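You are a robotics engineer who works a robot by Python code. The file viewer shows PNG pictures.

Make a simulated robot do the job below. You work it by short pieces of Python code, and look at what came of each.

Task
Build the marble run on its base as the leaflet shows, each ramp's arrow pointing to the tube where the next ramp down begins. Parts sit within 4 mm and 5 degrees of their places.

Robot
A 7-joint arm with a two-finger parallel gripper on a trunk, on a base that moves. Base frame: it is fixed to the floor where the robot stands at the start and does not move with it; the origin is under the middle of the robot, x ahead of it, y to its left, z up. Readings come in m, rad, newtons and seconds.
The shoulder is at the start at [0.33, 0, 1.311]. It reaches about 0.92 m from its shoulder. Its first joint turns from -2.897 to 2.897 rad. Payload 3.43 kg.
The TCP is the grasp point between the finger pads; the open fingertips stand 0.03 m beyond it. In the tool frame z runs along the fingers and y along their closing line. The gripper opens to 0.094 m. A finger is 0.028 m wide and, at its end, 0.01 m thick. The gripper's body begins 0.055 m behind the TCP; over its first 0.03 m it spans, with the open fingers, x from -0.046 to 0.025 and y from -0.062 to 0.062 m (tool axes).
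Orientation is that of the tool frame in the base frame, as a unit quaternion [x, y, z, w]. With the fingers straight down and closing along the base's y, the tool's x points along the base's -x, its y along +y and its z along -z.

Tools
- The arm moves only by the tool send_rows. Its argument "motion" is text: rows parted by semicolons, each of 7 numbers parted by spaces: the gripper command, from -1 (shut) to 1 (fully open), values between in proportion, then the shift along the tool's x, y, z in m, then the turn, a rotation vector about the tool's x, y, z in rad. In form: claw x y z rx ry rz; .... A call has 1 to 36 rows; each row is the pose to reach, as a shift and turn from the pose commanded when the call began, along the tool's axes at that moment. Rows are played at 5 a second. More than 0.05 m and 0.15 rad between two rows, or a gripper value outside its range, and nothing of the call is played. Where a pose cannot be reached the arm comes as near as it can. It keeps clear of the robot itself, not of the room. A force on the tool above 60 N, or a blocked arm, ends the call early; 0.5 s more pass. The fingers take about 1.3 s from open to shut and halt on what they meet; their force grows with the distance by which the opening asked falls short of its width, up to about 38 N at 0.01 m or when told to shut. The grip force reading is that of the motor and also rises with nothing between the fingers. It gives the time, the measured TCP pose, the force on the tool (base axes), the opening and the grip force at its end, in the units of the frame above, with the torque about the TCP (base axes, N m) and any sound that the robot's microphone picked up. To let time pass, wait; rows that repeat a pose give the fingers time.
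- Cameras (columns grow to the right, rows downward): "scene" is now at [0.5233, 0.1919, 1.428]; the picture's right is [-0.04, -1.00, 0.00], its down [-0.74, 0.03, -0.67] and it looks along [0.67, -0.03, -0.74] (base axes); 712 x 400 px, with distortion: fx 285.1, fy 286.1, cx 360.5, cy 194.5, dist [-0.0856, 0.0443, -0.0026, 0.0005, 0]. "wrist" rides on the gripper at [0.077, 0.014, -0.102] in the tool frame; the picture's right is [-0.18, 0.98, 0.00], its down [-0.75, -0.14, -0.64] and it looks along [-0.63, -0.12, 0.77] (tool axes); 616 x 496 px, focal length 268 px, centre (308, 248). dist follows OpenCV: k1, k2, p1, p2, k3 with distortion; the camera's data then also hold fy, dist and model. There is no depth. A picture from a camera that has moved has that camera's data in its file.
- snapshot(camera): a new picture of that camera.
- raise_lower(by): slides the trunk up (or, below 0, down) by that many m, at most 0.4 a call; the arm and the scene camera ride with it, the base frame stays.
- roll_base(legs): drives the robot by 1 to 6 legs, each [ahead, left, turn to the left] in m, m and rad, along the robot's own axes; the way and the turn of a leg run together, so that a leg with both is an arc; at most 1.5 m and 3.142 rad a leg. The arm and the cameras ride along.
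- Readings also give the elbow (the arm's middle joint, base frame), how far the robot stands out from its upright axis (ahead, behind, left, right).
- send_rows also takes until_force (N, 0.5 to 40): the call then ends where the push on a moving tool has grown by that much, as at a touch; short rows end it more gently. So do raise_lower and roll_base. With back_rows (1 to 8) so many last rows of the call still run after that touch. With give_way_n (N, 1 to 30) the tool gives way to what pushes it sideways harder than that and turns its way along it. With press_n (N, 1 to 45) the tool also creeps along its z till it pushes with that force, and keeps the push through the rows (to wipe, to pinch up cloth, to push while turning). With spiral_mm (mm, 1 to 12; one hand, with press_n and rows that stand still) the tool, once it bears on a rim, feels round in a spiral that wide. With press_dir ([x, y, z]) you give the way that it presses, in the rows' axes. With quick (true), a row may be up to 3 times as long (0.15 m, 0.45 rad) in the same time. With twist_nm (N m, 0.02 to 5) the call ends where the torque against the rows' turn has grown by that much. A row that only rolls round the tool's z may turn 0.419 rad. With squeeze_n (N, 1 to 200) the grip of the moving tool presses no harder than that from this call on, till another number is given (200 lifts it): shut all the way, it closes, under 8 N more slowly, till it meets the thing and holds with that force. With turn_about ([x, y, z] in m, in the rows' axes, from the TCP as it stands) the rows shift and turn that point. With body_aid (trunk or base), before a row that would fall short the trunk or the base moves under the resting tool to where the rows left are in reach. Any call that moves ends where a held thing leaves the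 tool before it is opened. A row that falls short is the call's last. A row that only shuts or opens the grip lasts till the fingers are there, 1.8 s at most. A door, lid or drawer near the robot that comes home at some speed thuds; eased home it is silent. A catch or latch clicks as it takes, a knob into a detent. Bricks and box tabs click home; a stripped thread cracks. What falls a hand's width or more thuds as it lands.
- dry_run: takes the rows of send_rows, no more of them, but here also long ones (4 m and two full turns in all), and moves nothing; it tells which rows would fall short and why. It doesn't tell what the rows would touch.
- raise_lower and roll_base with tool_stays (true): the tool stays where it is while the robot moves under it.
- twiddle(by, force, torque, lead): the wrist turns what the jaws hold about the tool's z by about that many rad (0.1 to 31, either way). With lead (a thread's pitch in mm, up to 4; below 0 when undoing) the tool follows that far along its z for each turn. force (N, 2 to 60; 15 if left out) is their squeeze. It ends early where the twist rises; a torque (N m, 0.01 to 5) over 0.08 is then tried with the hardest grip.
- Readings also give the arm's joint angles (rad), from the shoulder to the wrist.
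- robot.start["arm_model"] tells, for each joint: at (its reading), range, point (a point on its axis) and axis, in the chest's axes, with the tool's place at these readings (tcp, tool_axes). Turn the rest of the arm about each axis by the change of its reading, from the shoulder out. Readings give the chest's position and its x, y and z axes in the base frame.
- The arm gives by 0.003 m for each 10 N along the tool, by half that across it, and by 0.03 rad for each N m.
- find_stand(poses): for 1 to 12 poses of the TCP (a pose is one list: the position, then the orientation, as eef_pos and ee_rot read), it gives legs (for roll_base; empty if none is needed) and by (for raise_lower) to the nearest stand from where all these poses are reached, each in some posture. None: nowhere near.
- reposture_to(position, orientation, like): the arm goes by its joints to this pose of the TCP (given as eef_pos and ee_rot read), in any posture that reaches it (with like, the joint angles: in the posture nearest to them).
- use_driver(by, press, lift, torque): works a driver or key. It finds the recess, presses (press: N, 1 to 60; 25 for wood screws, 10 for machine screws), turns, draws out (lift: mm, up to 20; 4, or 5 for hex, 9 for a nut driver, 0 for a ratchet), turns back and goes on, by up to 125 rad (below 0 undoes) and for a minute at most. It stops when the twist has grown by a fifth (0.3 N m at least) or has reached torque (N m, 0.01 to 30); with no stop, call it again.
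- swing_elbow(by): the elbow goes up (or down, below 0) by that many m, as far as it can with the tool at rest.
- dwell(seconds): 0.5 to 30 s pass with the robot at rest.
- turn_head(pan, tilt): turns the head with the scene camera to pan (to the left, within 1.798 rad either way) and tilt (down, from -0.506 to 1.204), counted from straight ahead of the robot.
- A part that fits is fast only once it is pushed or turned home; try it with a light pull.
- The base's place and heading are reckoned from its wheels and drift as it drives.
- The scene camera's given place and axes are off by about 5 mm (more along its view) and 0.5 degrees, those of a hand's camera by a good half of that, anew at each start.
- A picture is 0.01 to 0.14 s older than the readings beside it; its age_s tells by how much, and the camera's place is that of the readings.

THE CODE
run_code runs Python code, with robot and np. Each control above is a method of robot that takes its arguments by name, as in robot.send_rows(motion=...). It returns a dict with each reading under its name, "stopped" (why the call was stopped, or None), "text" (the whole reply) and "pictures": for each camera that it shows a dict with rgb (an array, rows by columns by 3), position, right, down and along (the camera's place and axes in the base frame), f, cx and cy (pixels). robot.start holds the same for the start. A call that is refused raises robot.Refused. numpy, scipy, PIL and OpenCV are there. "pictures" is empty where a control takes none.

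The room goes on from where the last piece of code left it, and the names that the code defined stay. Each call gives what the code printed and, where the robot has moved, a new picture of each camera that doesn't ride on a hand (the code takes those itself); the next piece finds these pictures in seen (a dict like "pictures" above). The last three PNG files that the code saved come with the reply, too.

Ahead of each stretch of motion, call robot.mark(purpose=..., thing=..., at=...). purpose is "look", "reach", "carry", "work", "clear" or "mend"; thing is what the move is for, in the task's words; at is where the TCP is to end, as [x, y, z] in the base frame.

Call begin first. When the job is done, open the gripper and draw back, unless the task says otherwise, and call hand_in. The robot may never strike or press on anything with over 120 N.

Request:
begin()

```text
The code runs in /workdir/runs/start0.
time_s: 0.0
eef_pos: [0.6385, -0.2685, 1.1146]
ee_rot: [0.0, 1.0, 0.0, 0.0]
contact_force: [-0.8, 0.6, 0.3]
wrist_torque: [-0.03, 0.0, 0.01]
width: 0.094
grip_force: 0.1
joint angles: [-0.225, 1.323, 1.339, 1.925, -1.41, -1.869, -1.646]
elbow: [0.6905, 0.0444, 1.23]
trunk travel left (down, up): [-0.506, 0.104]
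robot x, y, heading: [-0.0007, -0.0005, 0.0]
stands out: [0.778, 0.45, 0.29, 0.33]
chest position: [0.3294, -0.0009, 1.3109]
chest axes: [[1.0, 0.0, -0.0002], [0.0, 1.0, 0.0], [0.0002, 0.0, 1.0]]
head pan, tilt: [-0.038, 0.84]
at 0 s; pictures: scene
```

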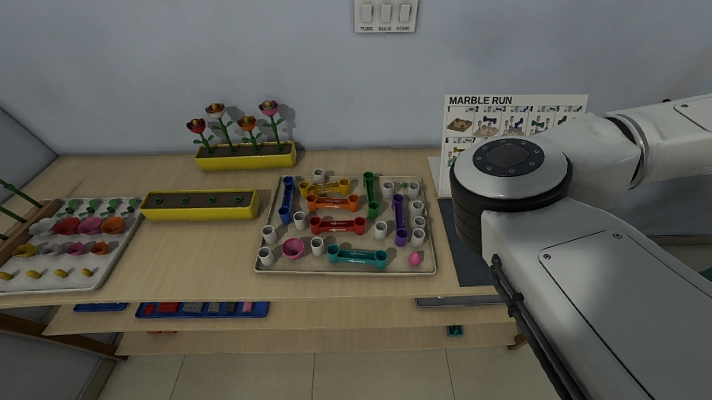

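```python
from PIL import Image
import cv2, json
print(robot.start.keys())
print(robot.start['arm_model'])
s=robot.snapshot(camera='scene'); w=robot.snapshot(camera='wrist')
print(s['text']); print(w['text'])
def save(p,name,scale=2,box=None):
    im=Image.fromarray(p['rgb'] if isinstance(p,dict) else p)
    if box: im=im.crop(box)
    im=im.resize((int(im.width*scale),int(im.height*scale)),Image.LANCZOS); im.save(name)
S0=s['pictures']['scene']; W0=w['pictures']['wrist']
print({k:v for k,v in S0.items() if k!='rgb'}); print({k:v for k,v in W0.items() if k!='rgb'})
save(S0,'s.png',2); save(W0,'w.png',2)
```

```text
dict_keys(['stopped', 'text', 'time_s', 'eef_pos', 'ee_rot', 'contact_force', 'wrist_torque', 'width', 'grip_force', 'joint angles', 'elbow', 'trunk travel left (down, up)', 'robot x, y, heading', 'stands out', 'chest position', 'chest axes', 'head pan, tilt', 'pictures', 'arm_model'])
{'at': [-0.22462, 1.32279, 1.33832, 1.9244, -1.41005, -1.86977, -1.64654], 'range': [[-2.86234, 2.86234], [-1.15192, 2.16421], [-2.56563, 2.56563], [0.03491, 2.56563], [-2.86234, 2.86234], [-2.00713, 2.00713], [-3.00197, 3.00197]], 'point': [[-0.0003, 0.0, 0.1003], [-0.0003, 0.0, 0.0003], [0.1049, 0.024, -0.027], [0.3605, 0.045, -0.0824], [0.3897, -0.0599, -0.0571], [0.3091, -0.2682, 0.0088], [0.3092, -0.2682, -0.0612]], 'axis': [[0.0002, 0.0, -1.0], [0.2228, -0.9749, 0.0001], [0.9451, 0.2159, -0.2454], [-0.1814, -0.2778, -0.9433], [-0.0722, -0.9529, 0.2945], [-0.9971, 0.0755, -0.0002], [0.0002, 0.0, -1.0]], 'slides': [False, False, False, False, False, False, False], 'tcp': [0.3092, -0.2682, -0.1962], 'tool_axes': [[-1.0, -0.0001, -0.0002], [-0.0001, 1.0, 0.0], [0.0002, 0.0, -1.0]]}
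taken
taken
{'position': array([0.5233, 0.1919, 1.428 ]), 'right': array([-0.0379, -0.9993,  0.    ]), 'down': array([-0.7443,  0.0283, -0.6672]), 'along': array([ 0.6667, -0.0253, -0.7449]), 'f': 285.1, 'cx': 360.5, 'cy': 194.5, 'fy': 286.1, 'dist': array([-0.0856,  0.0443, -0.0026,  0.0005,  0.    ]), 'model': 'radial', 'age_s': 0.02}
{'position': array([ 0.562 , -0.2538,  1.2165]), 'right': array([ 0.184 ,  0.9829, -0.0011]), 'down': array([ 0.7537, -0.1404,  0.642 ]), 'along': array([ 0.631 , -0.1189, -0.7667]), 'f': 268.5, 'cx': 308.0, 'cy': 248.0, 'age_s': 0.043}
at 0 s; pictures: s.png, w.png
```

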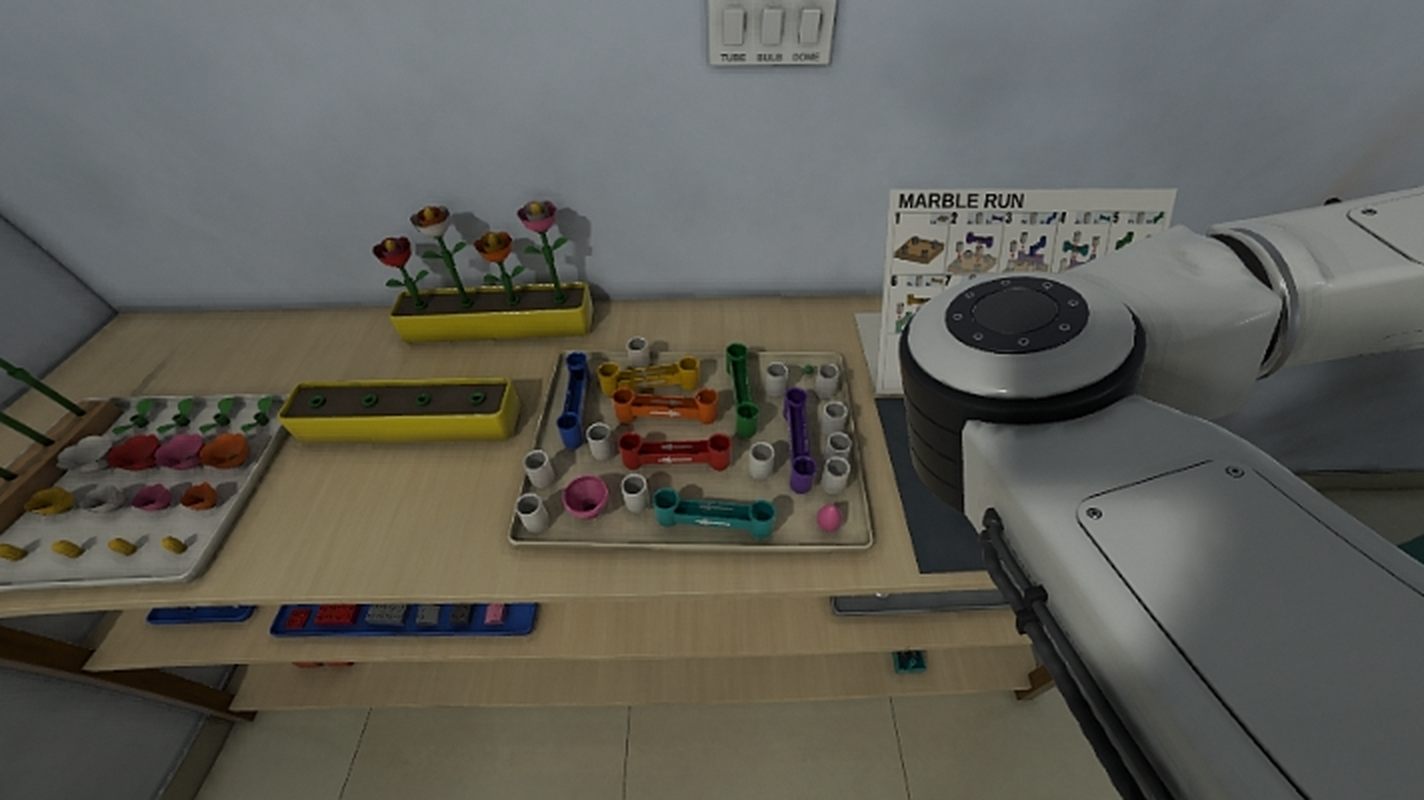

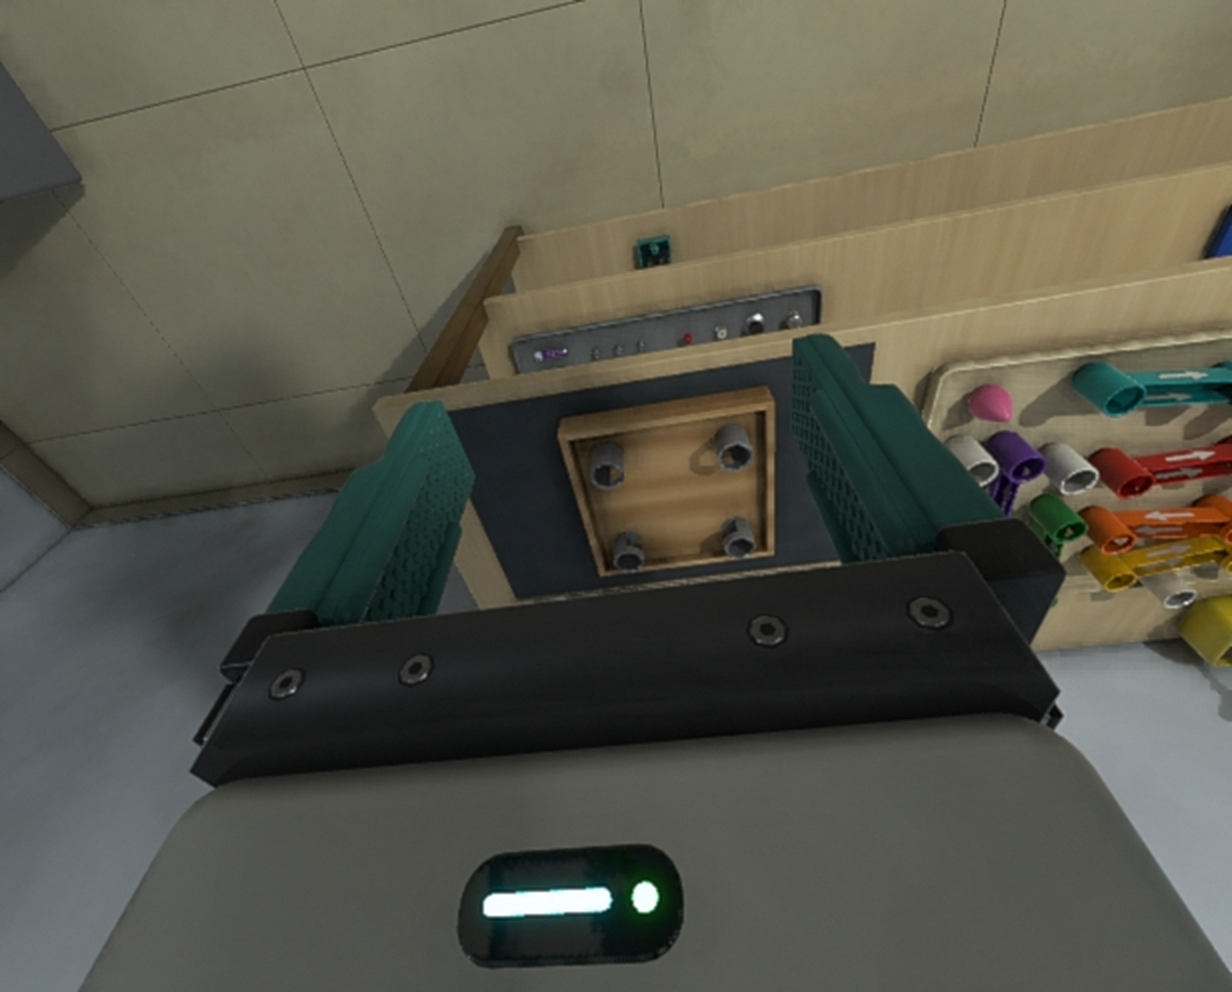

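```python
from scipy.spatial.transform import Rotation as Rot
def ray(p,u,v):
    fy=p.get('fy',p['f'])
    if 'dist' in p:
        K=np.array([[p['f'],0,p['cx']],[0,fy,p['cy']],[0,0,1]])
        x,y=cv2.undistortPointsIter(np.array([[[u,v]]],float),K,np.array(p['dist'],float),None,None,(3,100,1e-10))[0,0]
    else: x,y=(u-p['cx'])/p['f'],(v-p['cy'])/fy
    d=np.array(p['along'])+x*np.array(p['right'])+y*np.array(p['down'])
    return np.array(p['position']),d/np.linalg.norm(d)
def onz(p,u,v,z):
    o,d=ray(p,u,v); return o+d*(z-o[2])/d[2]
def proj(p,X):
    X=np.atleast_2d(X)-np.array(p['position'])
    c=np.stack([X@p['right'],X@p['down'],X@p['along']],1)
    x=c[:,0]/c[:,2]; y=c[:,1]/c[:,2]
    if 'dist' in p:
        k1,k2,p1,p2,k3=p['dist']; r2=x*x+y*y; g=1+k1*r2+k2*r2*r2+k3*r2**3
        x,y=x*g+2*p1*x*y+p2*(r2+2*x*x), y*g+p1*(r2+2*y*y)+2*p2*x*y
    return np.stack([p['f']*x+p['cx'],p.get('fy',p['f'])*y+p['cy']],1)
def tri(obs):
    A=np.zeros((3,3));b=np.zeros(3);R=[]
    for p,u,v in obs:
        o,d=ray(p,u,v);M=np.eye(3)-np.outer(d,d);A+=M;b+=M@o;R.append((o,M))
    X=np.linalg.solve(A,b); return X,[round(float(np.linalg.norm(M@(X-o))),4) for o,M in R]
np.set_printoptions(precision=4,suppress=True,linewidth=160)
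print('mat corner',tri([(S0,919/2,573/2),(W0,875/2,343/2)]))
print('pink',tri([(S0,829/2,517/2),(W0,991/2,403/2)]))
print('teal',tri([(S0,762/2,512/2),(W0,1125/2,399/2)]))
print('purple',tri([(S0,804/2,466/2),(W0,1027/2,466/2)]))
print('red',tri([(S0,720/2,442/2),(W0,1134/2,483/2)]))
save(S0,'s.png',6,(245,160,445,285)); save(S0,'l.png',8,(435,85,600,205)); save(W0,'w.png',6,(260,180,410,300))
```

```text
mat corner (array([ 0.8056, -0.0639,  0.7601]), [0.0009, 0.0009])
pink (array([0.8769, 0.0406, 0.7798]), [0.0019, 0.0019])
teal (array([0.8692, 0.129 , 0.8133]), [0.0016, 0.0016])
purple (array([0.9328, 0.0694, 0.8126]), [0.003, 0.003])
red (array([0.9743, 0.1767, 0.813 ]), [0.0038, 0.0038])
at 0 s; pictures: s.png, l.png, w.png
```

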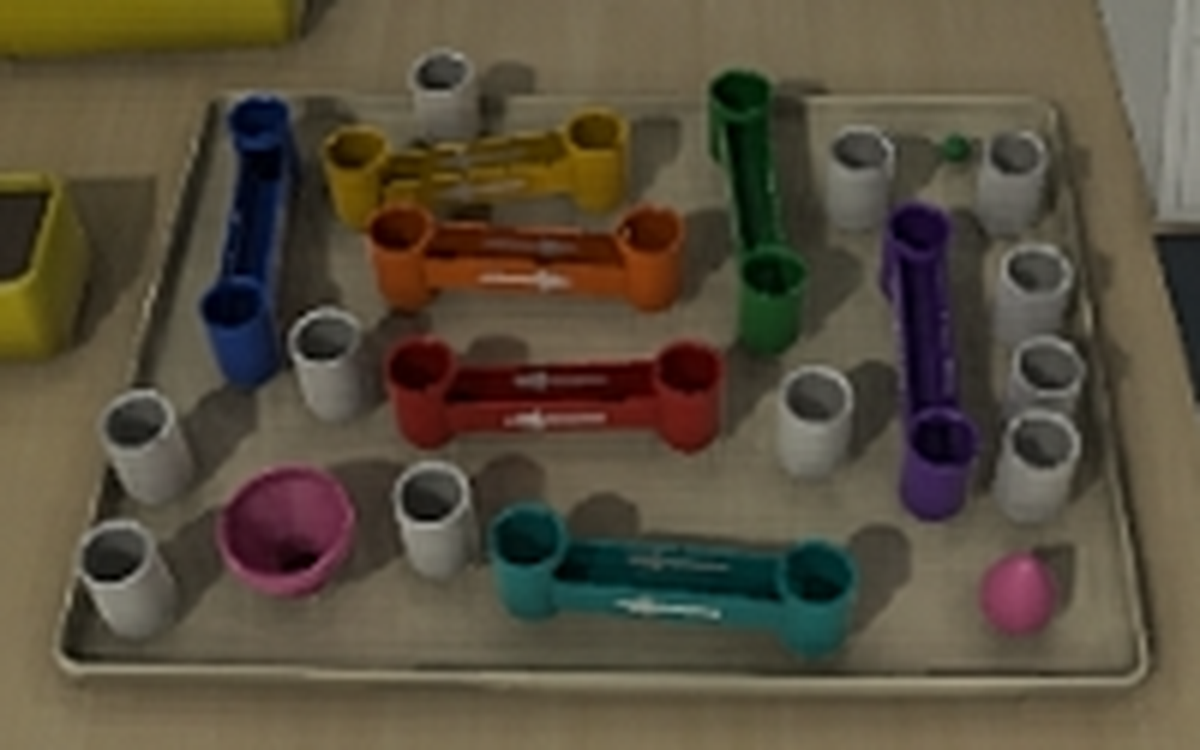

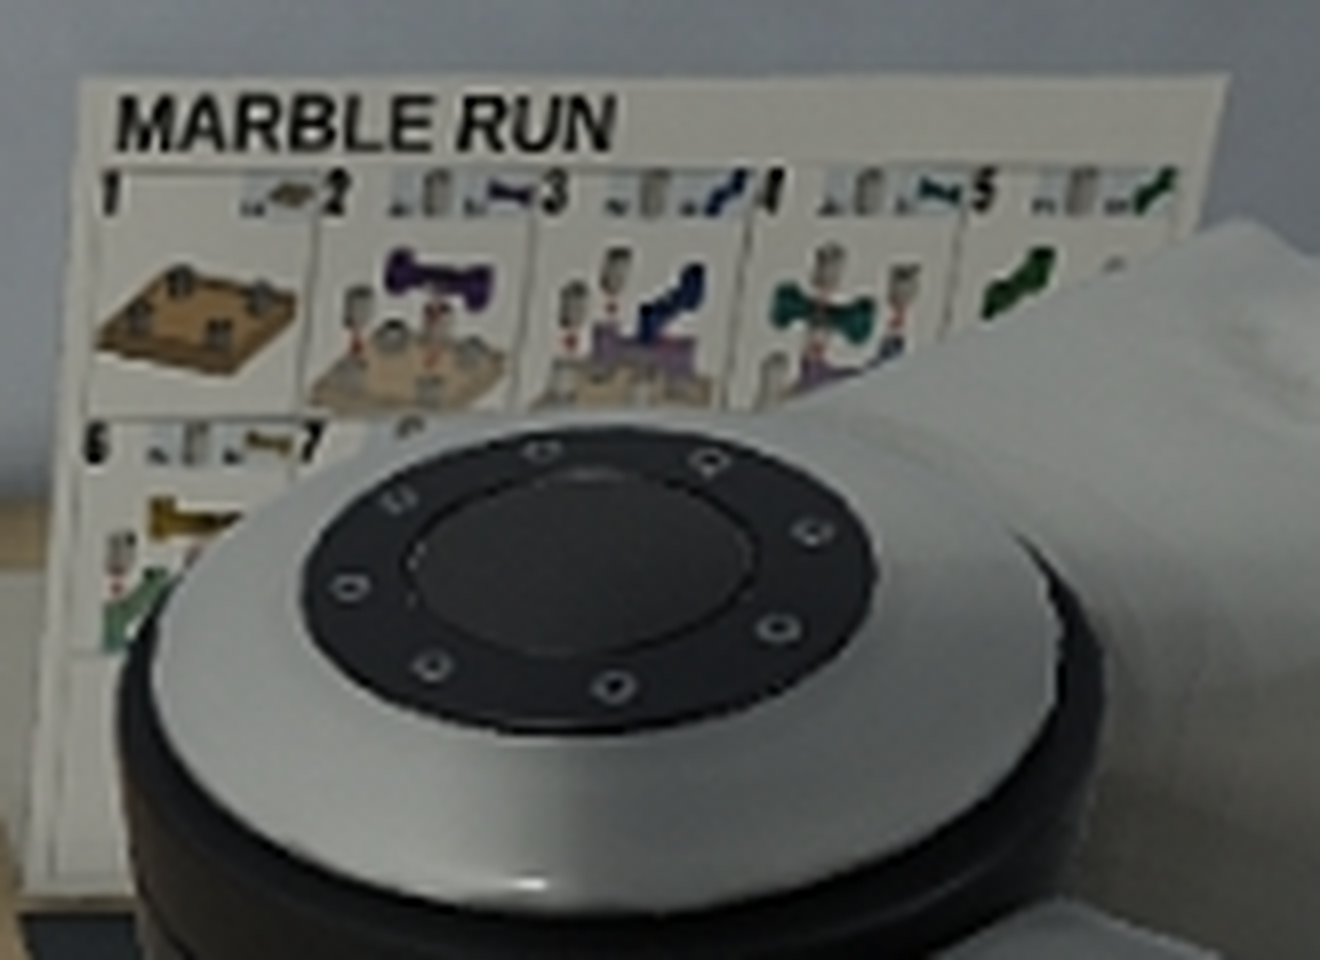

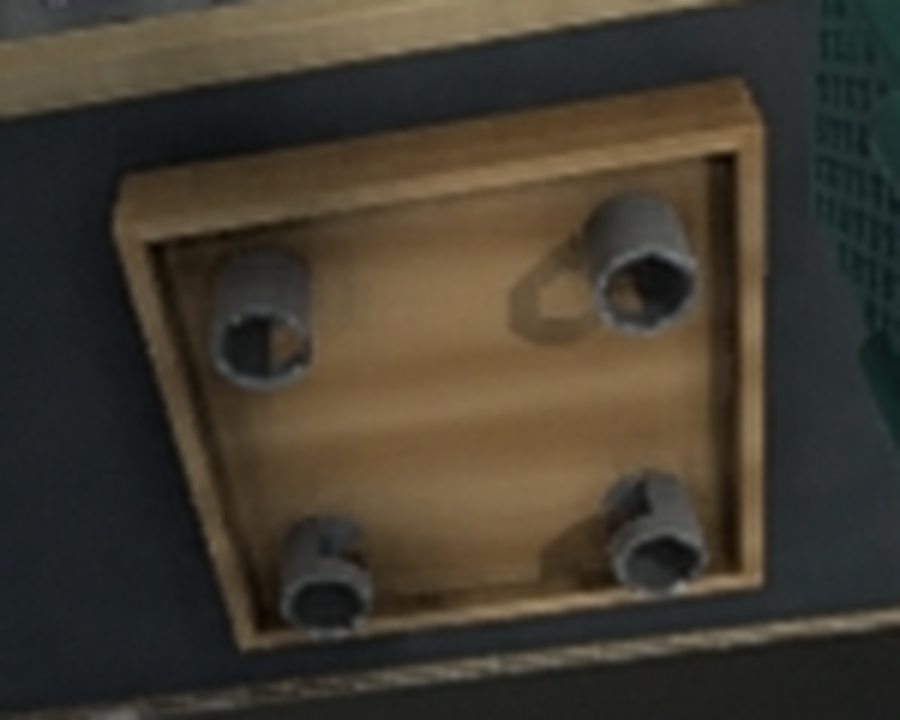

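```python
for n,(u,v) in dict(leafBL=(877,397),matFL=(919,573),tabback=(856,300),stand_back=(856,314),trayNL=(510,545),trayNR=(873,547),trayFL=(560,353),trayFR=(843,353),tabfront=(700,597)).items():
    print(n,onz(S0,u/2,v/2,0.76))
for z in (0.95,1.0,1.05):
    print(z,onz(S0,891/2,189/2,z),onz(S0,1177/2,189/2,z))
for n,(u,v) in dict(a=(642,290),b=(262,348),c=(325,603),d=(660,560)).items():
    print(n,onz(W0,260+u/6,180+v/6,0.81))
for n,(u,v) in dict(a=(762,125),b=(115,230),c=(243,650),d=(762,585)).items():
    print(n,onz(W0,260+u/6,180+v/6,0.785))
print(onz(W0,440/2,411/2,.76),onz(W0,515/2,600/2,.76),onz(W0,830/2,563/2,.76),onz(W0,378/2,402/2,.76))
```

```text
leafBL [ 1.095  -0.0737  0.76  ]
matFL [ 0.8066 -0.0642  0.76  ]
tabback [ 1.3302 -0.0871  0.76  ]
stand_back [ 1.2914 -0.0793  0.76  ]
trayNL [0.8634 0.4499 0.76  ]
trayNR [ 0.8444 -0.014   0.76  ]
trayFL [1.2119 0.4363 0.76  ]
trayFR [ 1.1938 -0.0378  0.76  ]
tabfront [0.7888 0.2071 0.76  ]
0.95 [ 1.3866 -0.1252  0.95  ] [ 1.3805 -0.6289  0.95  ]
1.0 [ 1.2963 -0.092   1.    ] [ 1.2909 -0.5431  1.    ]
1.05 [ 1.206  -0.0589  1.05  ] [ 1.2012 -0.4572  1.05  ]
a [ 0.8697 -0.2002  0.81  ]
b [ 0.8705 -0.3204  0.81  ]
c [ 0.9906 -0.3207  0.81  ]
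d [ 0.9905 -0.1992  0.81  ]
a [ 0.8331 -0.1582  0.785 ]
b [ 0.834  -0.3614  0.785 ]
c [ 1.0378 -0.3616  0.785 ]
d [ 1.0378 -0.1579  0.785 ]
[ 0.7994 -0.4741  0.76  ] [ 1.0897 -0.4891  0.76  ] [ 1.0925 -0.0842  0.76  ] [ 0.7789 -0.5292  0.76  ]
at 0 s; pictures: none, as the robot has not moved
```

```python
def sc(u,v,z=0.813): return onz(S0,245+u/6-0.5+1/12,160+v/6-0.5+1/12,z)
tubes_px=dict(T1=(443,72),T2=(861,150),T3=(1015,153),T4=(1037,268),T5=(1047,362),T6=(1041,437),T7=(816,392),T8=(326,333),T9=(139,417),T10=(116,549),T11=(432,489))
tubes={k:sc(*v) for k,v in tubes_px.items()}
for k,v in tubes.items(): print(k,v)
ramps_px=dict(blue=((259,118),(233,302)),yellow=((356,149),(596,131)),orange=((400,227),(651,228)),red=((421,362),(690,367)),green=((741,92),(773,272)),purple=((919,228),(943,437)),teal=((528,532),(818,569)))
ramps={k:(sc(*a),sc(*b)) for k,(a,b) in ramps_px.items()}
for k,(a,b) in ramps.items(): print(k,a,b,np.linalg.norm(a-b))
print('funnel',sc(287,522,0.81),'pink',sc(1018,590,0.78))
qd=[0,1,0,0]
poses=[list(tubes['T1'])+qd,list(tubes['T10'])+qd,list(tubes['T9'])+qd,list(tubes['T3'])+qd,list((ramps['blue'][0]+ramps['blue'][1])/2)+qd,[0.87,-0.32,0.85]+qd,[0.99,-0.32,1.2]+qd,[0.87,-0.2,1.2]+qd,[0.87,-0.32,1.2]+qd]
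r=robot.find_stand(poses=[[float(x) for x in p] for p in poses]); print(r)
```

```text
T1 [1.1744 0.2989 0.813 ]
T2 [1.1102 0.0871 0.813 ]
T3 [1.1053 0.0104 0.813 ]
T4 [1.0308 0.0121 0.813 ]
T5 [0.9761 0.0168 0.813 ]
T6 [0.9361 0.0264 0.813 ]
T7 [0.964 0.122 0.813]
T8 [1.0048 0.3421 0.813 ]
T9 [0.9607 0.4202 0.813 ]
T10 [0.8942 0.4184 0.813 ]
T11 [0.9198 0.2885 0.813 ]
blue [1.1443 0.391  0.813 ] [1.0243 0.3874 0.813 ] 0.12002329192149458
yellow [1.1205 0.3392 0.813 ] [1.1284 0.2191 0.813 ] 0.12036629160248673
orange [1.0678 0.3131 0.813 ] [1.0627 0.1927 0.813 ] 0.1204495797306005
red [0.9869 0.2975 0.813 ] [0.9798 0.177  0.813 ] 0.12069085048609224
green [1.1536 0.1446 0.813 ] [1.0333 0.1363 0.813 ] 0.12059742484331266
purple [1.0578 0.0646 0.813 ] [0.9379 0.069  0.813 ] 0.11994181701081932
teal [0.8974 0.2473 0.813 ] [0.8756 0.1285 0.813 ] 0.1207300487569967
funnel [0.9072 0.3491 0.81  ] pink [0.8806 0.0405 0.78  ]
{'stopped': None, 'text': 'legs: [[0.375, 0.15, 0.0]]\nby: 0.0', 'legs': [[0.375, 0.15, 0.0]], 'by': 0.0, 'pictures': {}}
at 0 s; pictures: scene
```

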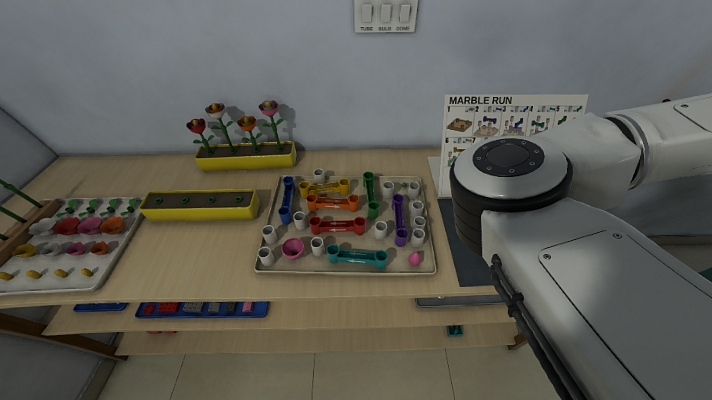

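```python
from scipy.optimize import least_squares
AM=robot.start['arm_model']; Q0=np.array(AM['at']); RNG=np.array(AM['range']); PT=np.array(AM['point']); AX=np.array(AM['axis']); AX/=np.linalg.norm(AX,axis=1)[:,None]
TCP0=np.array(AM['tcp']); TA0=np.array(AM['tool_axes']).T
def fk(q):
    R=np.eye(3);t=np.zeros(3);P=[];A=[]
    for i in range(7):
        P.append(R@PT[i]+t);A.append(R@AX[i])
        Ri=Rot.from_rotvec(AX[i]*(q[i]-Q0[i])).as_matrix()
        t=R@(PT[i]-Ri@PT[i])+t; R=R@Ri
    return R@TCP0+t,R@TA0,np.array(P),np.array(A)
def Rd(yaw=0,pitch=0):
    # fingers down; yaw about base z (deg); pitch tips fingers toward +x (deg)
    return Rot.from_euler('z',yaw,degrees=True).as_matrix()@Rot.from_euler('y',-pitch,degrees=True).as_matrix()@np.diag([-1.,1,-1])
def ik(p,R,q,it=60):
    q=q.copy()
    for k in range(it):
        t,Rq,P,A=fk(q); e=np.r_[p-t,Rot.from_matrix(R@Rq.T).as_rotvec()*0.3]
        if np.linalg.norm(e)<2e-4: break
        J=np.vstack([np.cross(A,t-P).T,A.T*0.3])
        dq=J.T@np.linalg.solve(J@J.T+1e-4*np.eye(6),e)
        m=np.abs(dq).max(); dq*=min(1,0.2/m)
        q=np.clip(q+dq,RNG[:,0],RNG[:,1])
    return q,np.linalg.norm(e)
for ch in ([0.63,0.1,1.31],[0.63,0.1,1.21],[0.66,0.1,1.26],[0.705,0.15,1.31]):
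    ch=np.array(ch); print('chest',ch)
    for n,p in dict(T1=tubes['T1'],T3=tubes['T3'],T10=tubes['T10'],blue=[1.085,0.39,0.80],b0=[0.87,-0.32,0.84],b1=[0.99,-0.32,0.84],t0=[0.87,-0.2,1.1],t1=[0.99,-0.32,1.1]).items():
        q,e=ik(np.array(p)-ch,Rd(),Q0); print(n,q.round(2),round(e,4),(fk(q)[2][3]+ch).round(2))
for x in (1.2,1.25,1.3):
    print(x,robot.find_stand(poses=[[x,0.3,0.80]+qd,[x-0.25,-0.32,0.84]+qd])['text'])
```

```text
chest [0.63 0.1  1.31]
T1 [-0.88  1.09  1.58  0.82 -1.21 -1.24 -0.  ] 0.0 [0.87 0.33 1.14]
T3 [-0.64  1.01  1.69  1.32 -1.05 -1.34 -0.78] 0.0 [0.9  0.26 1.11]
T10 [-1.74  1.25  2.06  1.57 -1.21 -1.11  0.  ] 0.0 [0.61 0.45 1.18]
blue [-1.21  1.09  1.72  1.01 -1.22 -1.21  0.09] 0.0 [0.78 0.39 1.13]
b0 [ 0.2   0.98  1.59  1.39 -0.99 -1.46 -1.63] 0.0 [0.92 0.   1.1 ]
b1 [ 0.21  1.04  1.49  1.07 -1.06 -1.38 -1.3 ] 0.0 [ 0.94 -0.    1.12]
t0 [-0.09  1.29  1.37  2.01 -1.39 -1.87 -1.87] 0.0 [0.99 0.09 1.21]
t1 [ 0.16  1.38  1.33  1.36 -1.33 -1.76 -1.47] 0.0 [0.99 0.01 1.25]
chest [0.63 0.1  1.21]
T1 [-0.97  1.2   1.53  1.07 -1.22 -1.43 -0.11] 0.0 [0.86 0.36 1.08]
T3 [-0.67  1.13  1.6   1.52 -1.13 -1.52 -0.86] 0.0001 [0.91 0.28 1.05]
T10 [-1.83  1.29  1.85  1.76 -1.24 -1.36 -0.01] 0.0 [0.58 0.45 1.1 ]
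blue [-1.28  1.2   1.63  1.25 -1.23 -1.4  -0.  ] 0.0 [0.76 0.42 1.07]
b0 [ 0.19  1.11  1.52  1.56 -1.11 -1.61 -1.72] 0.0 [0.95 0.   1.05]
b1 [ 0.16  1.16  1.45  1.25 -1.15 -1.55 -1.39] 0.0 [0.96 0.01 1.07]
t0 [-0.03  1.44  1.19  1.97 -1.6  -1.97 -1.92] 0.0 [1.   0.07 1.18]
t1 [ 0.19  1.53  1.24  1.32 -1.44 -1.88 -1.48] 0.0 [ 0.99 -0.    1.21]
chest [0.66 0.1  1.26]
T1 [-1.04  1.14  1.61  1.12 -1.19 -1.35 -0.13] 0.0 [0.86 0.37 1.1 ]
T3 [-0.72  1.06  1.69  1.55 -1.06 -1.45 -0.89] 0.0001 [0.93 0.28 1.08]
T10 [-1.85  1.31  2.01  1.74 -1.22 -1.2  -0.01] 0.0 [0.59 0.45 1.15]
blue [-1.35  1.15  1.73  1.26 -1.21 -1.3  -0.  ] 0.0 [0.77 0.42 1.1 ]
b0 [ 0.21  1.03  1.58  1.54 -1.03 -1.55 -1.76] 0.0 [ 0.96 -0.    1.07]
b1 [ 0.17  1.09  1.5   1.27 -1.09 -1.49 -1.44] 0.0 [0.98 0.01 1.09]
t0 [-0.01  1.36  1.28  2.06 -1.51 -1.93 -2.01] 0.0 [1.03 0.07 1.19]
t1 [ 0.18  1.44  1.28  1.43 -1.4  -1.84 -1.57] 0.0 [ 1.02 -0.    1.22]
chest [0.705 0.15  1.31 ]
T1 [-1.09  1.08  1.75  1.28 -1.13 -1.28 -0.3 ] 0.0 [0.89 0.42 1.13]
T3 [-0.64  0.98  1.78  1.56 -0.97 -1.39 -1.03] 0.0 [0.97 0.3  1.1 ]
T10 [-1.83  1.37  2.27  1.83 -1.13 -0.98 -0.21] 0.0 [0.64 0.5  1.21]
blue [-1.41  1.12  1.91  1.41 -1.15 -1.2  -0.16] 0.0001 [0.79 0.47 1.14]
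b0 [ 0.42  0.98  1.55  1.33 -0.98 -1.46 -1.78] 0.0 [ 0.97 -0.01  1.1 ]
b1 [ 0.36  1.03  1.49  1.09 -1.05 -1.39 -1.47] 0.0 [0.99 0.   1.12]
t0 [ 0.15  1.29  1.37  2.   -1.39 -1.87 -2.1 ] 0.0 [1.05 0.06 1.22]
t1 [ 0.32  1.38  1.33  1.37 -1.33 -1.77 -1.64] 0.0 [1.04 0.   1.25]
1.2 legs: [[0.375, 0.15, 0.0]]
by: -0.1
1.25 legs: [[0.45, 0.075, 0.0]]
by: -0.1
1.3 legs: [[0.45, 0.15, 0.0]]
by: -0.1
at 0 s; pictures: scene
```

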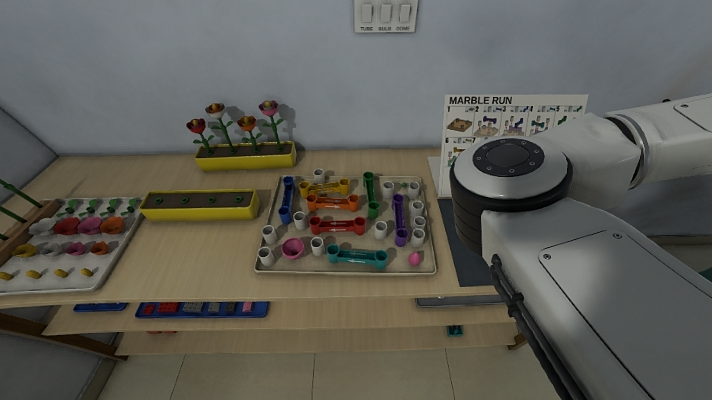

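```python
robot.mark(purpose='reach',thing='marble run parts and base',at=[0.9385,-0.1685,1.1146])
r=robot.roll_base(legs=[[0.30,0.10,0.0]]); print(r['text'])
robot.mark(purpose='look',thing='tray of parts and base',at=[float(x) for x in r['eef_pos']])
r=robot.turn_head(pan=-0.45,tilt=1.15); print(r['text'])
S1=robot.snapshot(camera='scene')['pictures']['scene']; W1=robot.snapshot(camera='wrist')['pictures']['wrist']
save(S1,'s.png',2); save(W1,'w.png',2)
```

```text
time_s: 3.1
eef_pos: [0.9324, -0.162, 1.1146]
ee_rot: [-0.003, 1.0, 0.0, 0.001]
contact_force: [0.5, -0.3, 0.5]
wrist_torque: [0.02, 0.01, -0.01]
width: 0.094
grip_force: 0.0
joint angles: [-0.225, 1.323, 1.339, 1.925, -1.41, -1.869, -1.646]
elbow: [0.9823, 0.1547, 1.2274]
trunk travel left (down, up): [-0.506, 0.104]
robot x, y, heading: [0.2923, 0.1018, 0.016]
stands out: [0.778, 0.45, 0.325, 0.33]
chest position: [0.6219, 0.1056, 1.3111]
chest axes: [[1.0, 0.0062, 0.0], [-0.0062, 1.0, 0.0001], [0.0, -0.0001, 1.0]]
head pan, tilt: [-0.038, 0.84]
time_s: 4.3
eef_pos: [0.9324, -0.1619, 1.1145]
ee_rot: [-0.003, 1.0, 0.0, 0.001]
contact_force: [-0.3, -0.7, -0.6]
wrist_torque: [0.02, -0.01, -0.01]
width: 0.094
grip_force: 0.1
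joint angles: [-0.225, 1.323, 1.339, 1.925, -1.41, -1.869, -1.646]
elbow: [0.9823, 0.1547, 1.2274]
trunk travel left (down, up): [-0.506, 0.104]
robot x, y, heading: [0.2921, 0.1018, 0.016]
stands out: [0.778, 0.45, 0.325, 0.33]
chest position: [0.6219, 0.1057, 1.311]
chest axes: [[1.0, 0.0062, -0.0002], [-0.0062, 1.0, 0.0], [0.0002, 0.0, 1.0]]
head pan, tilt: [-0.449, 1.15]
at 4 s; pictures: scene, s.png, w.png
```

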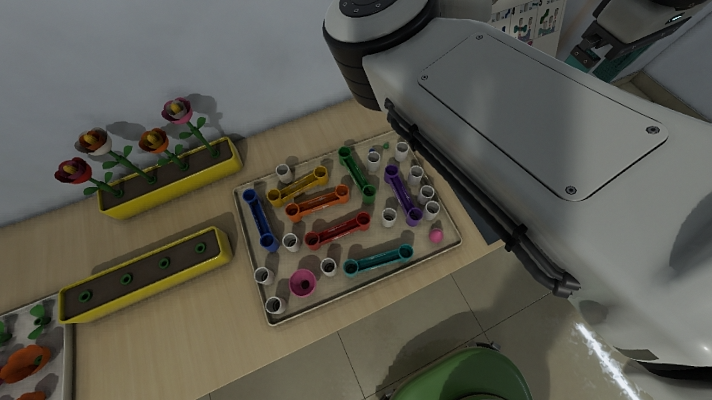

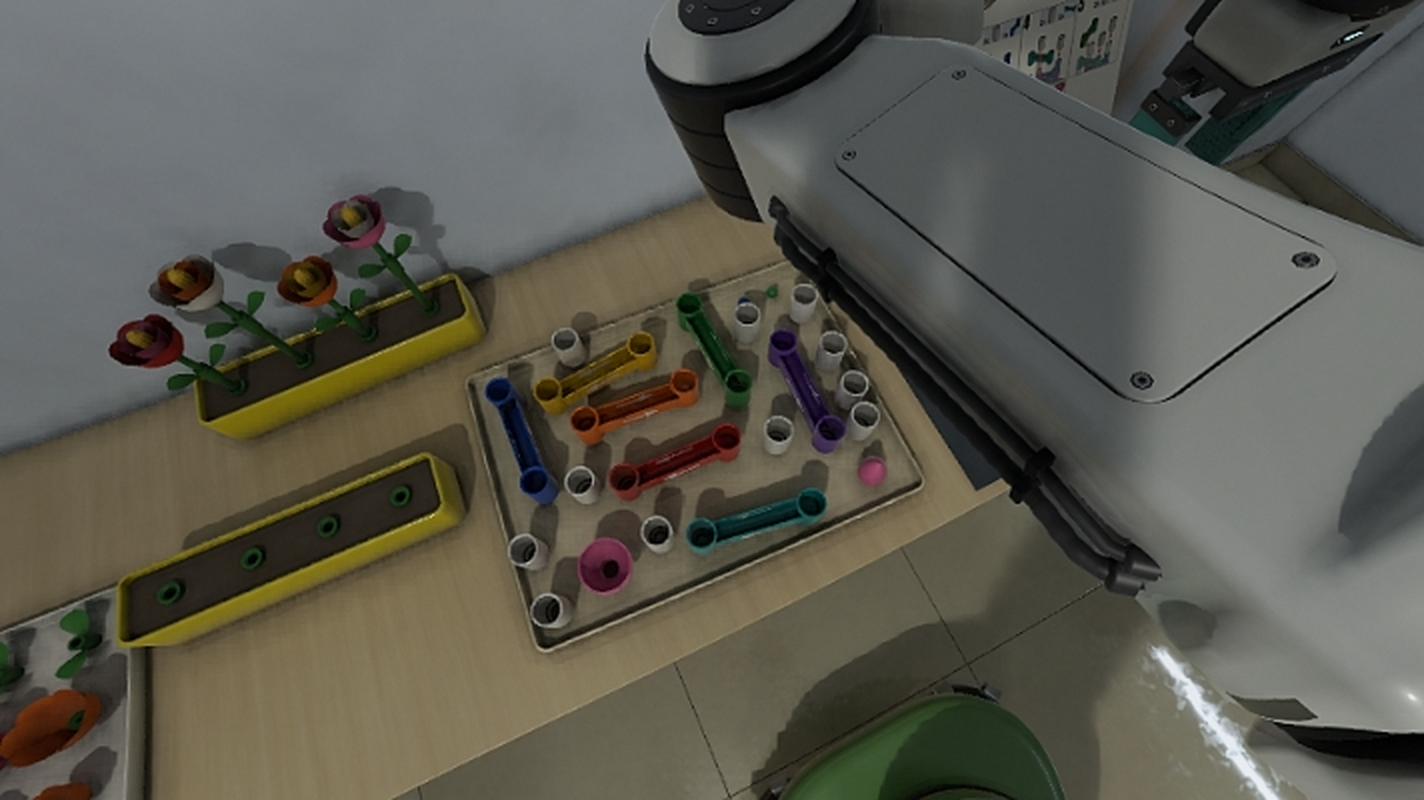

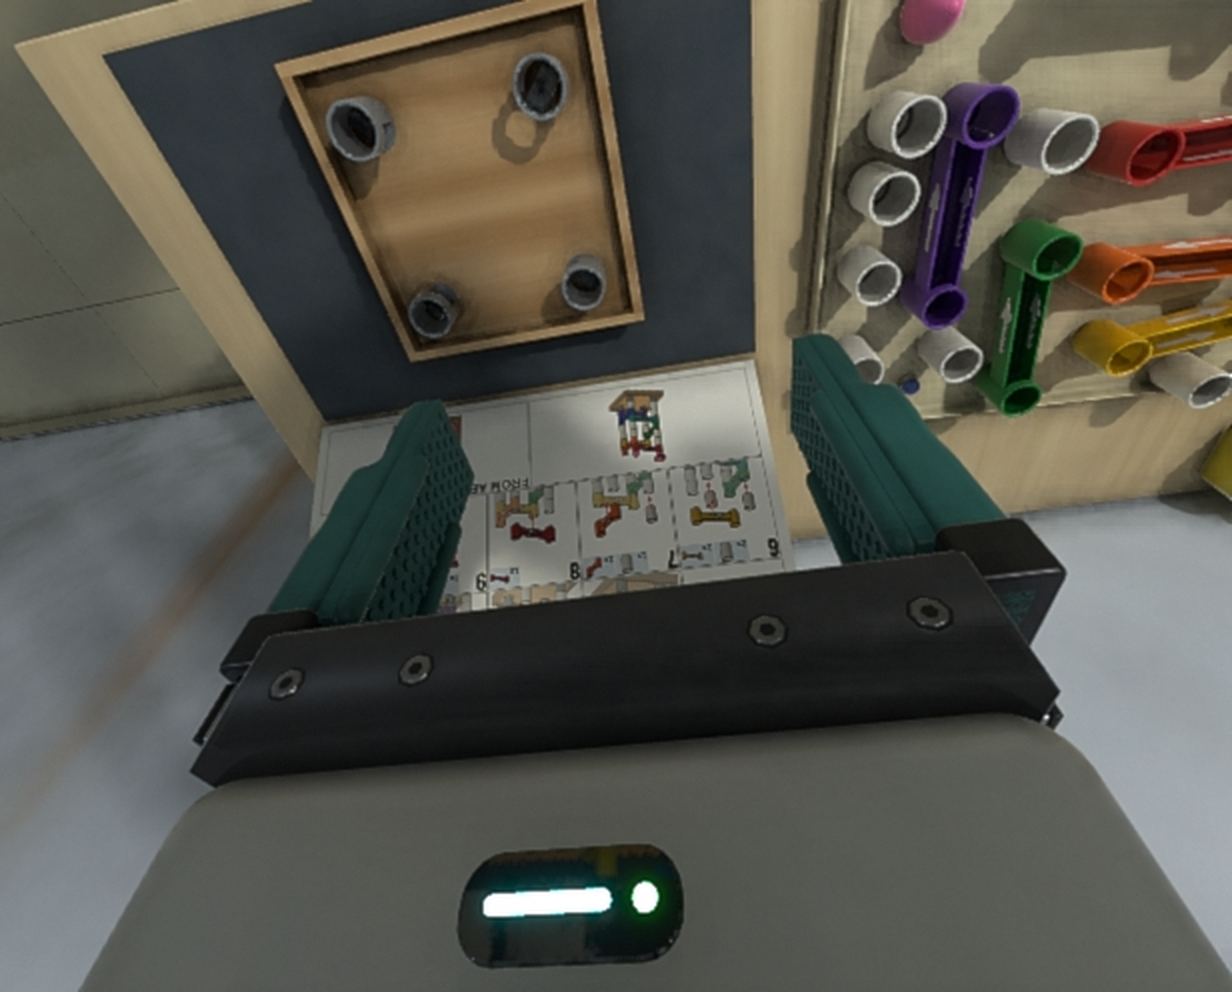

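```python
from scipy.spatial.transform import Slerp
LAST=r
def pose(r): return np.array(r['eef_pos'],float),Rot.from_quat(r['ee_rot']).as_matrix()
p,R=pose(LAST)
CMD=[p.copy(),R.copy()]; GRIP=[1.0]
p0,R0=pose(robot.start)
CAM_T=R0.T@(W0['position']-p0); CAM_R=R0.T@np.stack([W0['right'],W0['down'],W0['along']],1)
print(CAM_T,CAM_R, R.T@(W1['position']-p), R.T@np.stack([W1['right'],W1['down'],W1['along']],1))
def plan(wps,vmax=0.042,wmax=0.13,acc=0.016,blend=0.04,start=None,g0=None,endv=0.004):
    """wps: list of (pos,R,grip). returns list of (pos,R,grip) rows, corners rounded, eased"""
    st=start or CMD
    P=[np.array(st[0],float)]+[np.array(w[0],float) for w in wps]
    Rs=[st[1]]+[w[1] for w in wps]; G=[GRIP[0] if g0 is None else g0]+[w[2] for w in wps]
    n=len(P)-1; sl=Slerp(np.arange(n+1),Rot.from_matrix(np.array(Rs)))
    P=np.array(P); L=np.linalg.norm(np.diff(P,axis=0),axis=1)
    u=np.linspace(0,n,n*300+1)
    pos=np.stack([np.interp(u,np.arange(n+1),P[:,k]) for k in range(3)],1)
    for i in range(1,n):
        b=blend[i-1] if isinstance(blend,(list,tuple)) else blend
        if L[i-1]<1e-6 or L[i]<1e-6 or b<=0: continue
        a0=min(0.5,b/L[i-1]); a1=min(0.5,b/L[i])
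        A=P[i]+(P[i-1]-P[i])*a0; B=P[i]+(P[i+1]-P[i])*a1
        m=(u>=i-a0)&(u<=i+a1); t=np.where(u[m]<i,0.5*(u[m]-i+a0)/a0,0.5+0.5*(u[m]-i)/a1)[:,None]
        pos[m]=(1-t)**2*A+2*t*(1-t)*P[i]+t*t*B
    rot=sl(u); dr=(rot[1:]*rot[:-1].inv()).magnitude(); dp=np.linalg.norm(np.diff(pos,axis=0),axis=1)
    ds=np.maximum(dp,dr*vmax/wmax)+1e-9; s=np.r_[0,np.cumsum(ds)]; S=s[-1]
    ss=np.linspace(0,S,2000); v=np.minimum(vmax,np.minimum(np.sqrt(2*acc*ss+0.006**2),np.sqrt(2*acc*0.7*(S-ss)+endv**2)))
    t=np.r_[0,np.cumsum(np.diff(ss)/(0.5*(v[1:]+v[:-1])))]; N=max(1,int(np.ceil(t[-1])))
    uu=np.interp(np.interp(np.linspace(0,t[-1],N+1)[1:],t,ss),s,u); uu[-1]=n
    return [(np.array([np.interp(x,u,pos[:,k]) for k in range(3)]),sl(x).as_matrix(),float(np.interp(x,np.arange(n+1),G))) for x in uu]
def totext(rows,start=None):
    p,R=start or CMD
    return '; '.join('%.3f %.5f %.5f %.5f %.5f %.5f %.5f'%(g,*(R.T@(q-p)),*Rot.from_matrix(R.T@Q).as_rotvec()) for q,Q,g in rows)
def send(rows,quiet=False,**kw):
    global LAST
    r=robot.send_rows(motion=totext(rows),**kw); LAST=r
    p,R=pose(r)
    if r['stopped'] or kw.get('press_n') or kw.get('give_way_n'):
        CMD[0],CMD[1]=p.copy(),R.copy()
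    else: CMD[0],CMD[1]=rows[-1][0].copy(),rows[-1][1].copy()
    GRIP[0]=rows[-1][2]
    if not quiet:
        print('n',len(rows),'t',r['time_s'],'pos',p,'err mm',((p-rows[-1][0])*1000).round(1),'rot',np.degrees(Rot.from_matrix(R@rows[-1][1].T).as_rotvec()).round(2),'F',r['contact_force'],'w',r['width'],'gf',r['grip_force'],'stop',r['stopped'])
        extra=[l for l in r['text'].split('\n') if l.split(':')[0] not in ('time_s','eef_pos','ee_rot','contact_force','wrist_torque','width','grip_force','joint angles','elbow','trunk travel left (down, up)','robot x, y, heading','stands out','chest position','chest axes','head pan, tilt')]
        if extra: print('   ',extra)
    return r
def go(wps,**kw):
    pk={k:kw.pop(k) for k in ('vmax','wmax','acc','blend','endv') if k in kw}
    return send(plan(wps,**pk),**kw)
def mark(pu,th,at): robot.mark(purpose=pu,thing=th,at=[round(float(x),4) for x in at])
def wrist():
    s=robot.snapshot(camera='wrist'); p=s['pictures']['wrist']; p['tcp']=pose(LAST); return p
def scene(): return robot.snapshot(camera='scene')['pictures']['scene']
def campose(c,theta):
    th=np.radians(theta); C=np.stack([[0,1,0],[np.cos(th),0,np.sin(th)],[np.sin(th),0,-np.cos(th)]],1)
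    U,_,Vt=np.linalg.svd(C@CAM_R.T); Rt=U@Vt
    return np.array(c)-Rt@CAM_T,Rt
W1['tcp']=pose(LAST)
for n,(u,v) in dict(BL=(754,362),BR=(322,428)).items(): print(n,onz(W1,u/2,v/2,0.765))
pa,Ra=campose([1.01,-0.285,1.075],80); print(pa,Rot.from_matrix(Ra).as_quat())
rows=plan([(pa,Ra,1.0)]); print(len(rows)); print(robot.dry_run(motion=totext(rows))['text'])
im=Image.fromarray(W1['rgb']).crop((210,170,410,310)).rotate(180).resize((1200,840),Image.LANCZOS); im.save('w.png')
```

```text
[ 0.0765  0.0147 -0.1019] [[-0.184  -0.7537 -0.631 ]
 [ 0.9829 -0.1404 -0.1189]
 [ 0.0011 -0.642   0.7667]] [ 0.0772  0.0159 -0.1012] [[-0.1854 -0.7547 -0.6293]
 [ 0.9827 -0.142  -0.119 ]
 [ 0.0006 -0.6404  0.7682]]
BL [ 1.0927 -0.063   0.765 ]
BR [ 1.0874 -0.4846  0.765 ]
[ 1.1352 -0.2853  1.0471] [-0.087   0.9355 -0.0311  0.3411]
9
every row is in reach
at 4 s; pictures: scene, w.png
```

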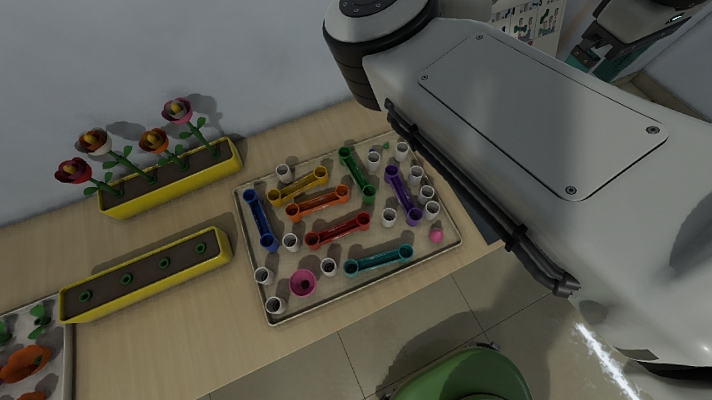

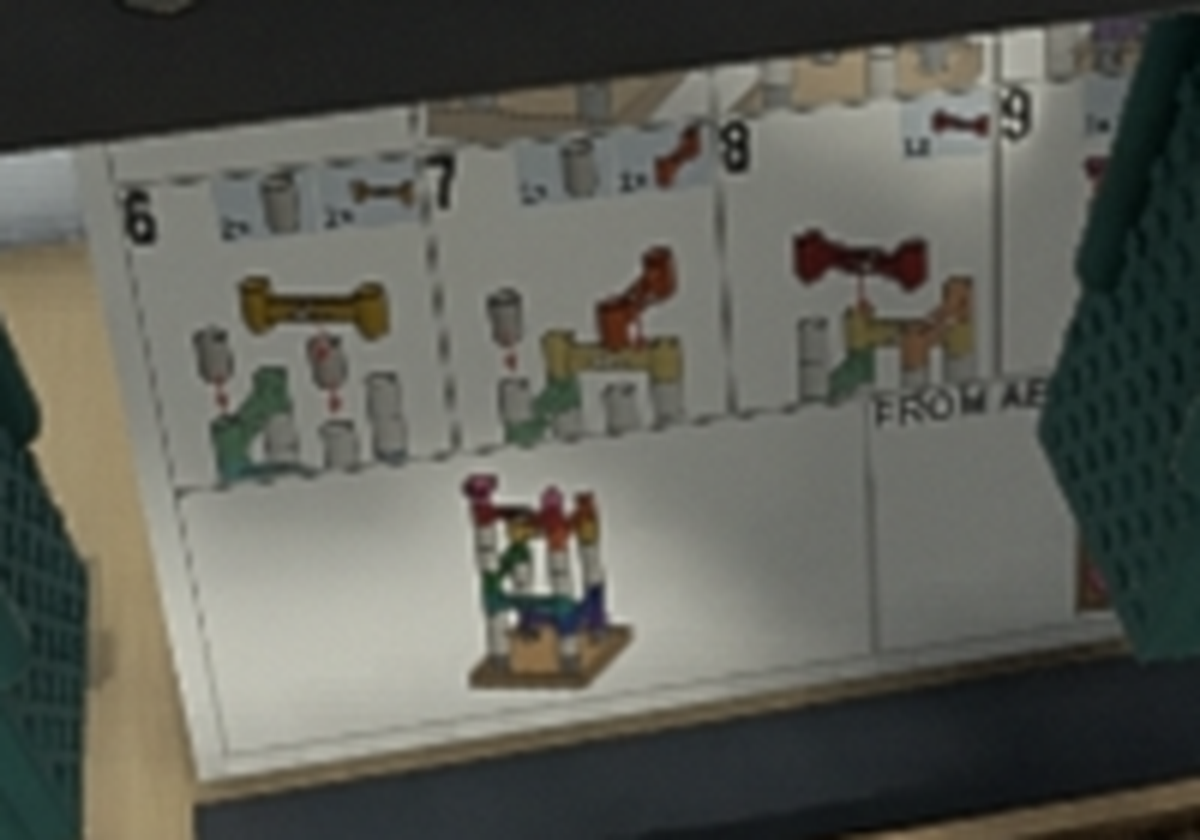

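```python
print(tri([(S0,435+96/8,85+445/8),(W1,410-140/6,310-218/6)]))
print(tri([(S0,435+312/8,85+441/8),(W1,410-443/6,310-182/6)]))
print(tri([(S0,435+20/8,85+900/8),(W1,410-200/6,310-782/6)]))
print(tri([(S0,435+985/8,85+190/8),(S1,1110/2,2/2)]))
for z in (1.0,1.02,1.04,1.06): print(z,onz(S0,891/2,189/2,z))
```

```text
(array([ 1.1664, -0.0806,  0.9268]), [0.0015, 0.0015])
(array([ 1.1618, -0.1578,  0.9306]), [0.0015, 0.0015])
(array([ 1.0848, -0.0652,  0.776 ]), [0.0006, 0.0006])
(array([ 1.1643, -0.3622,  1.0341]), [0.0037, 0.0037])
1.0 [ 1.2963 -0.092   1.    ]
1.02 [ 1.2602 -0.0788  1.02  ]
1.04 [ 1.2241 -0.0655  1.04  ]
1.06 [ 1.188  -0.0522  1.06  ]
at 4 s; pictures: none, as the robot has not moved
```

```python
pa,Ra=campose([1.025,-0.275,1.104],80)
mark('look','leaflet',pa)
r=go([(pa,Ra,1.0)])
WA=wrist()
im=Image.fromarray(WA['rgb']).rotate(180); im.resize((1232,992),Image.LANCZOS).save('w.png')
im.crop((0,300,320,496)).resize((1600,980),Image.LANCZOS).save('a.png'); im.crop((296,300,616,496)).resize((1600,980),Image.LANCZOS).save('b.png')
```

```text
n 9 t 6.5 pos [ 1.1506 -0.2755  1.0769] err mm [ 0.4 -0.2  0.8] rot [0.19 0.05 0.19] F [0.3, -0.2, 0.3] w 0.094 gf 0.1 stop None
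    ["joints allow a turn about the tool's z of: [4.887, -2.443]"]
at 7 s; pictures: scene, w.png, a.png, b.png
```

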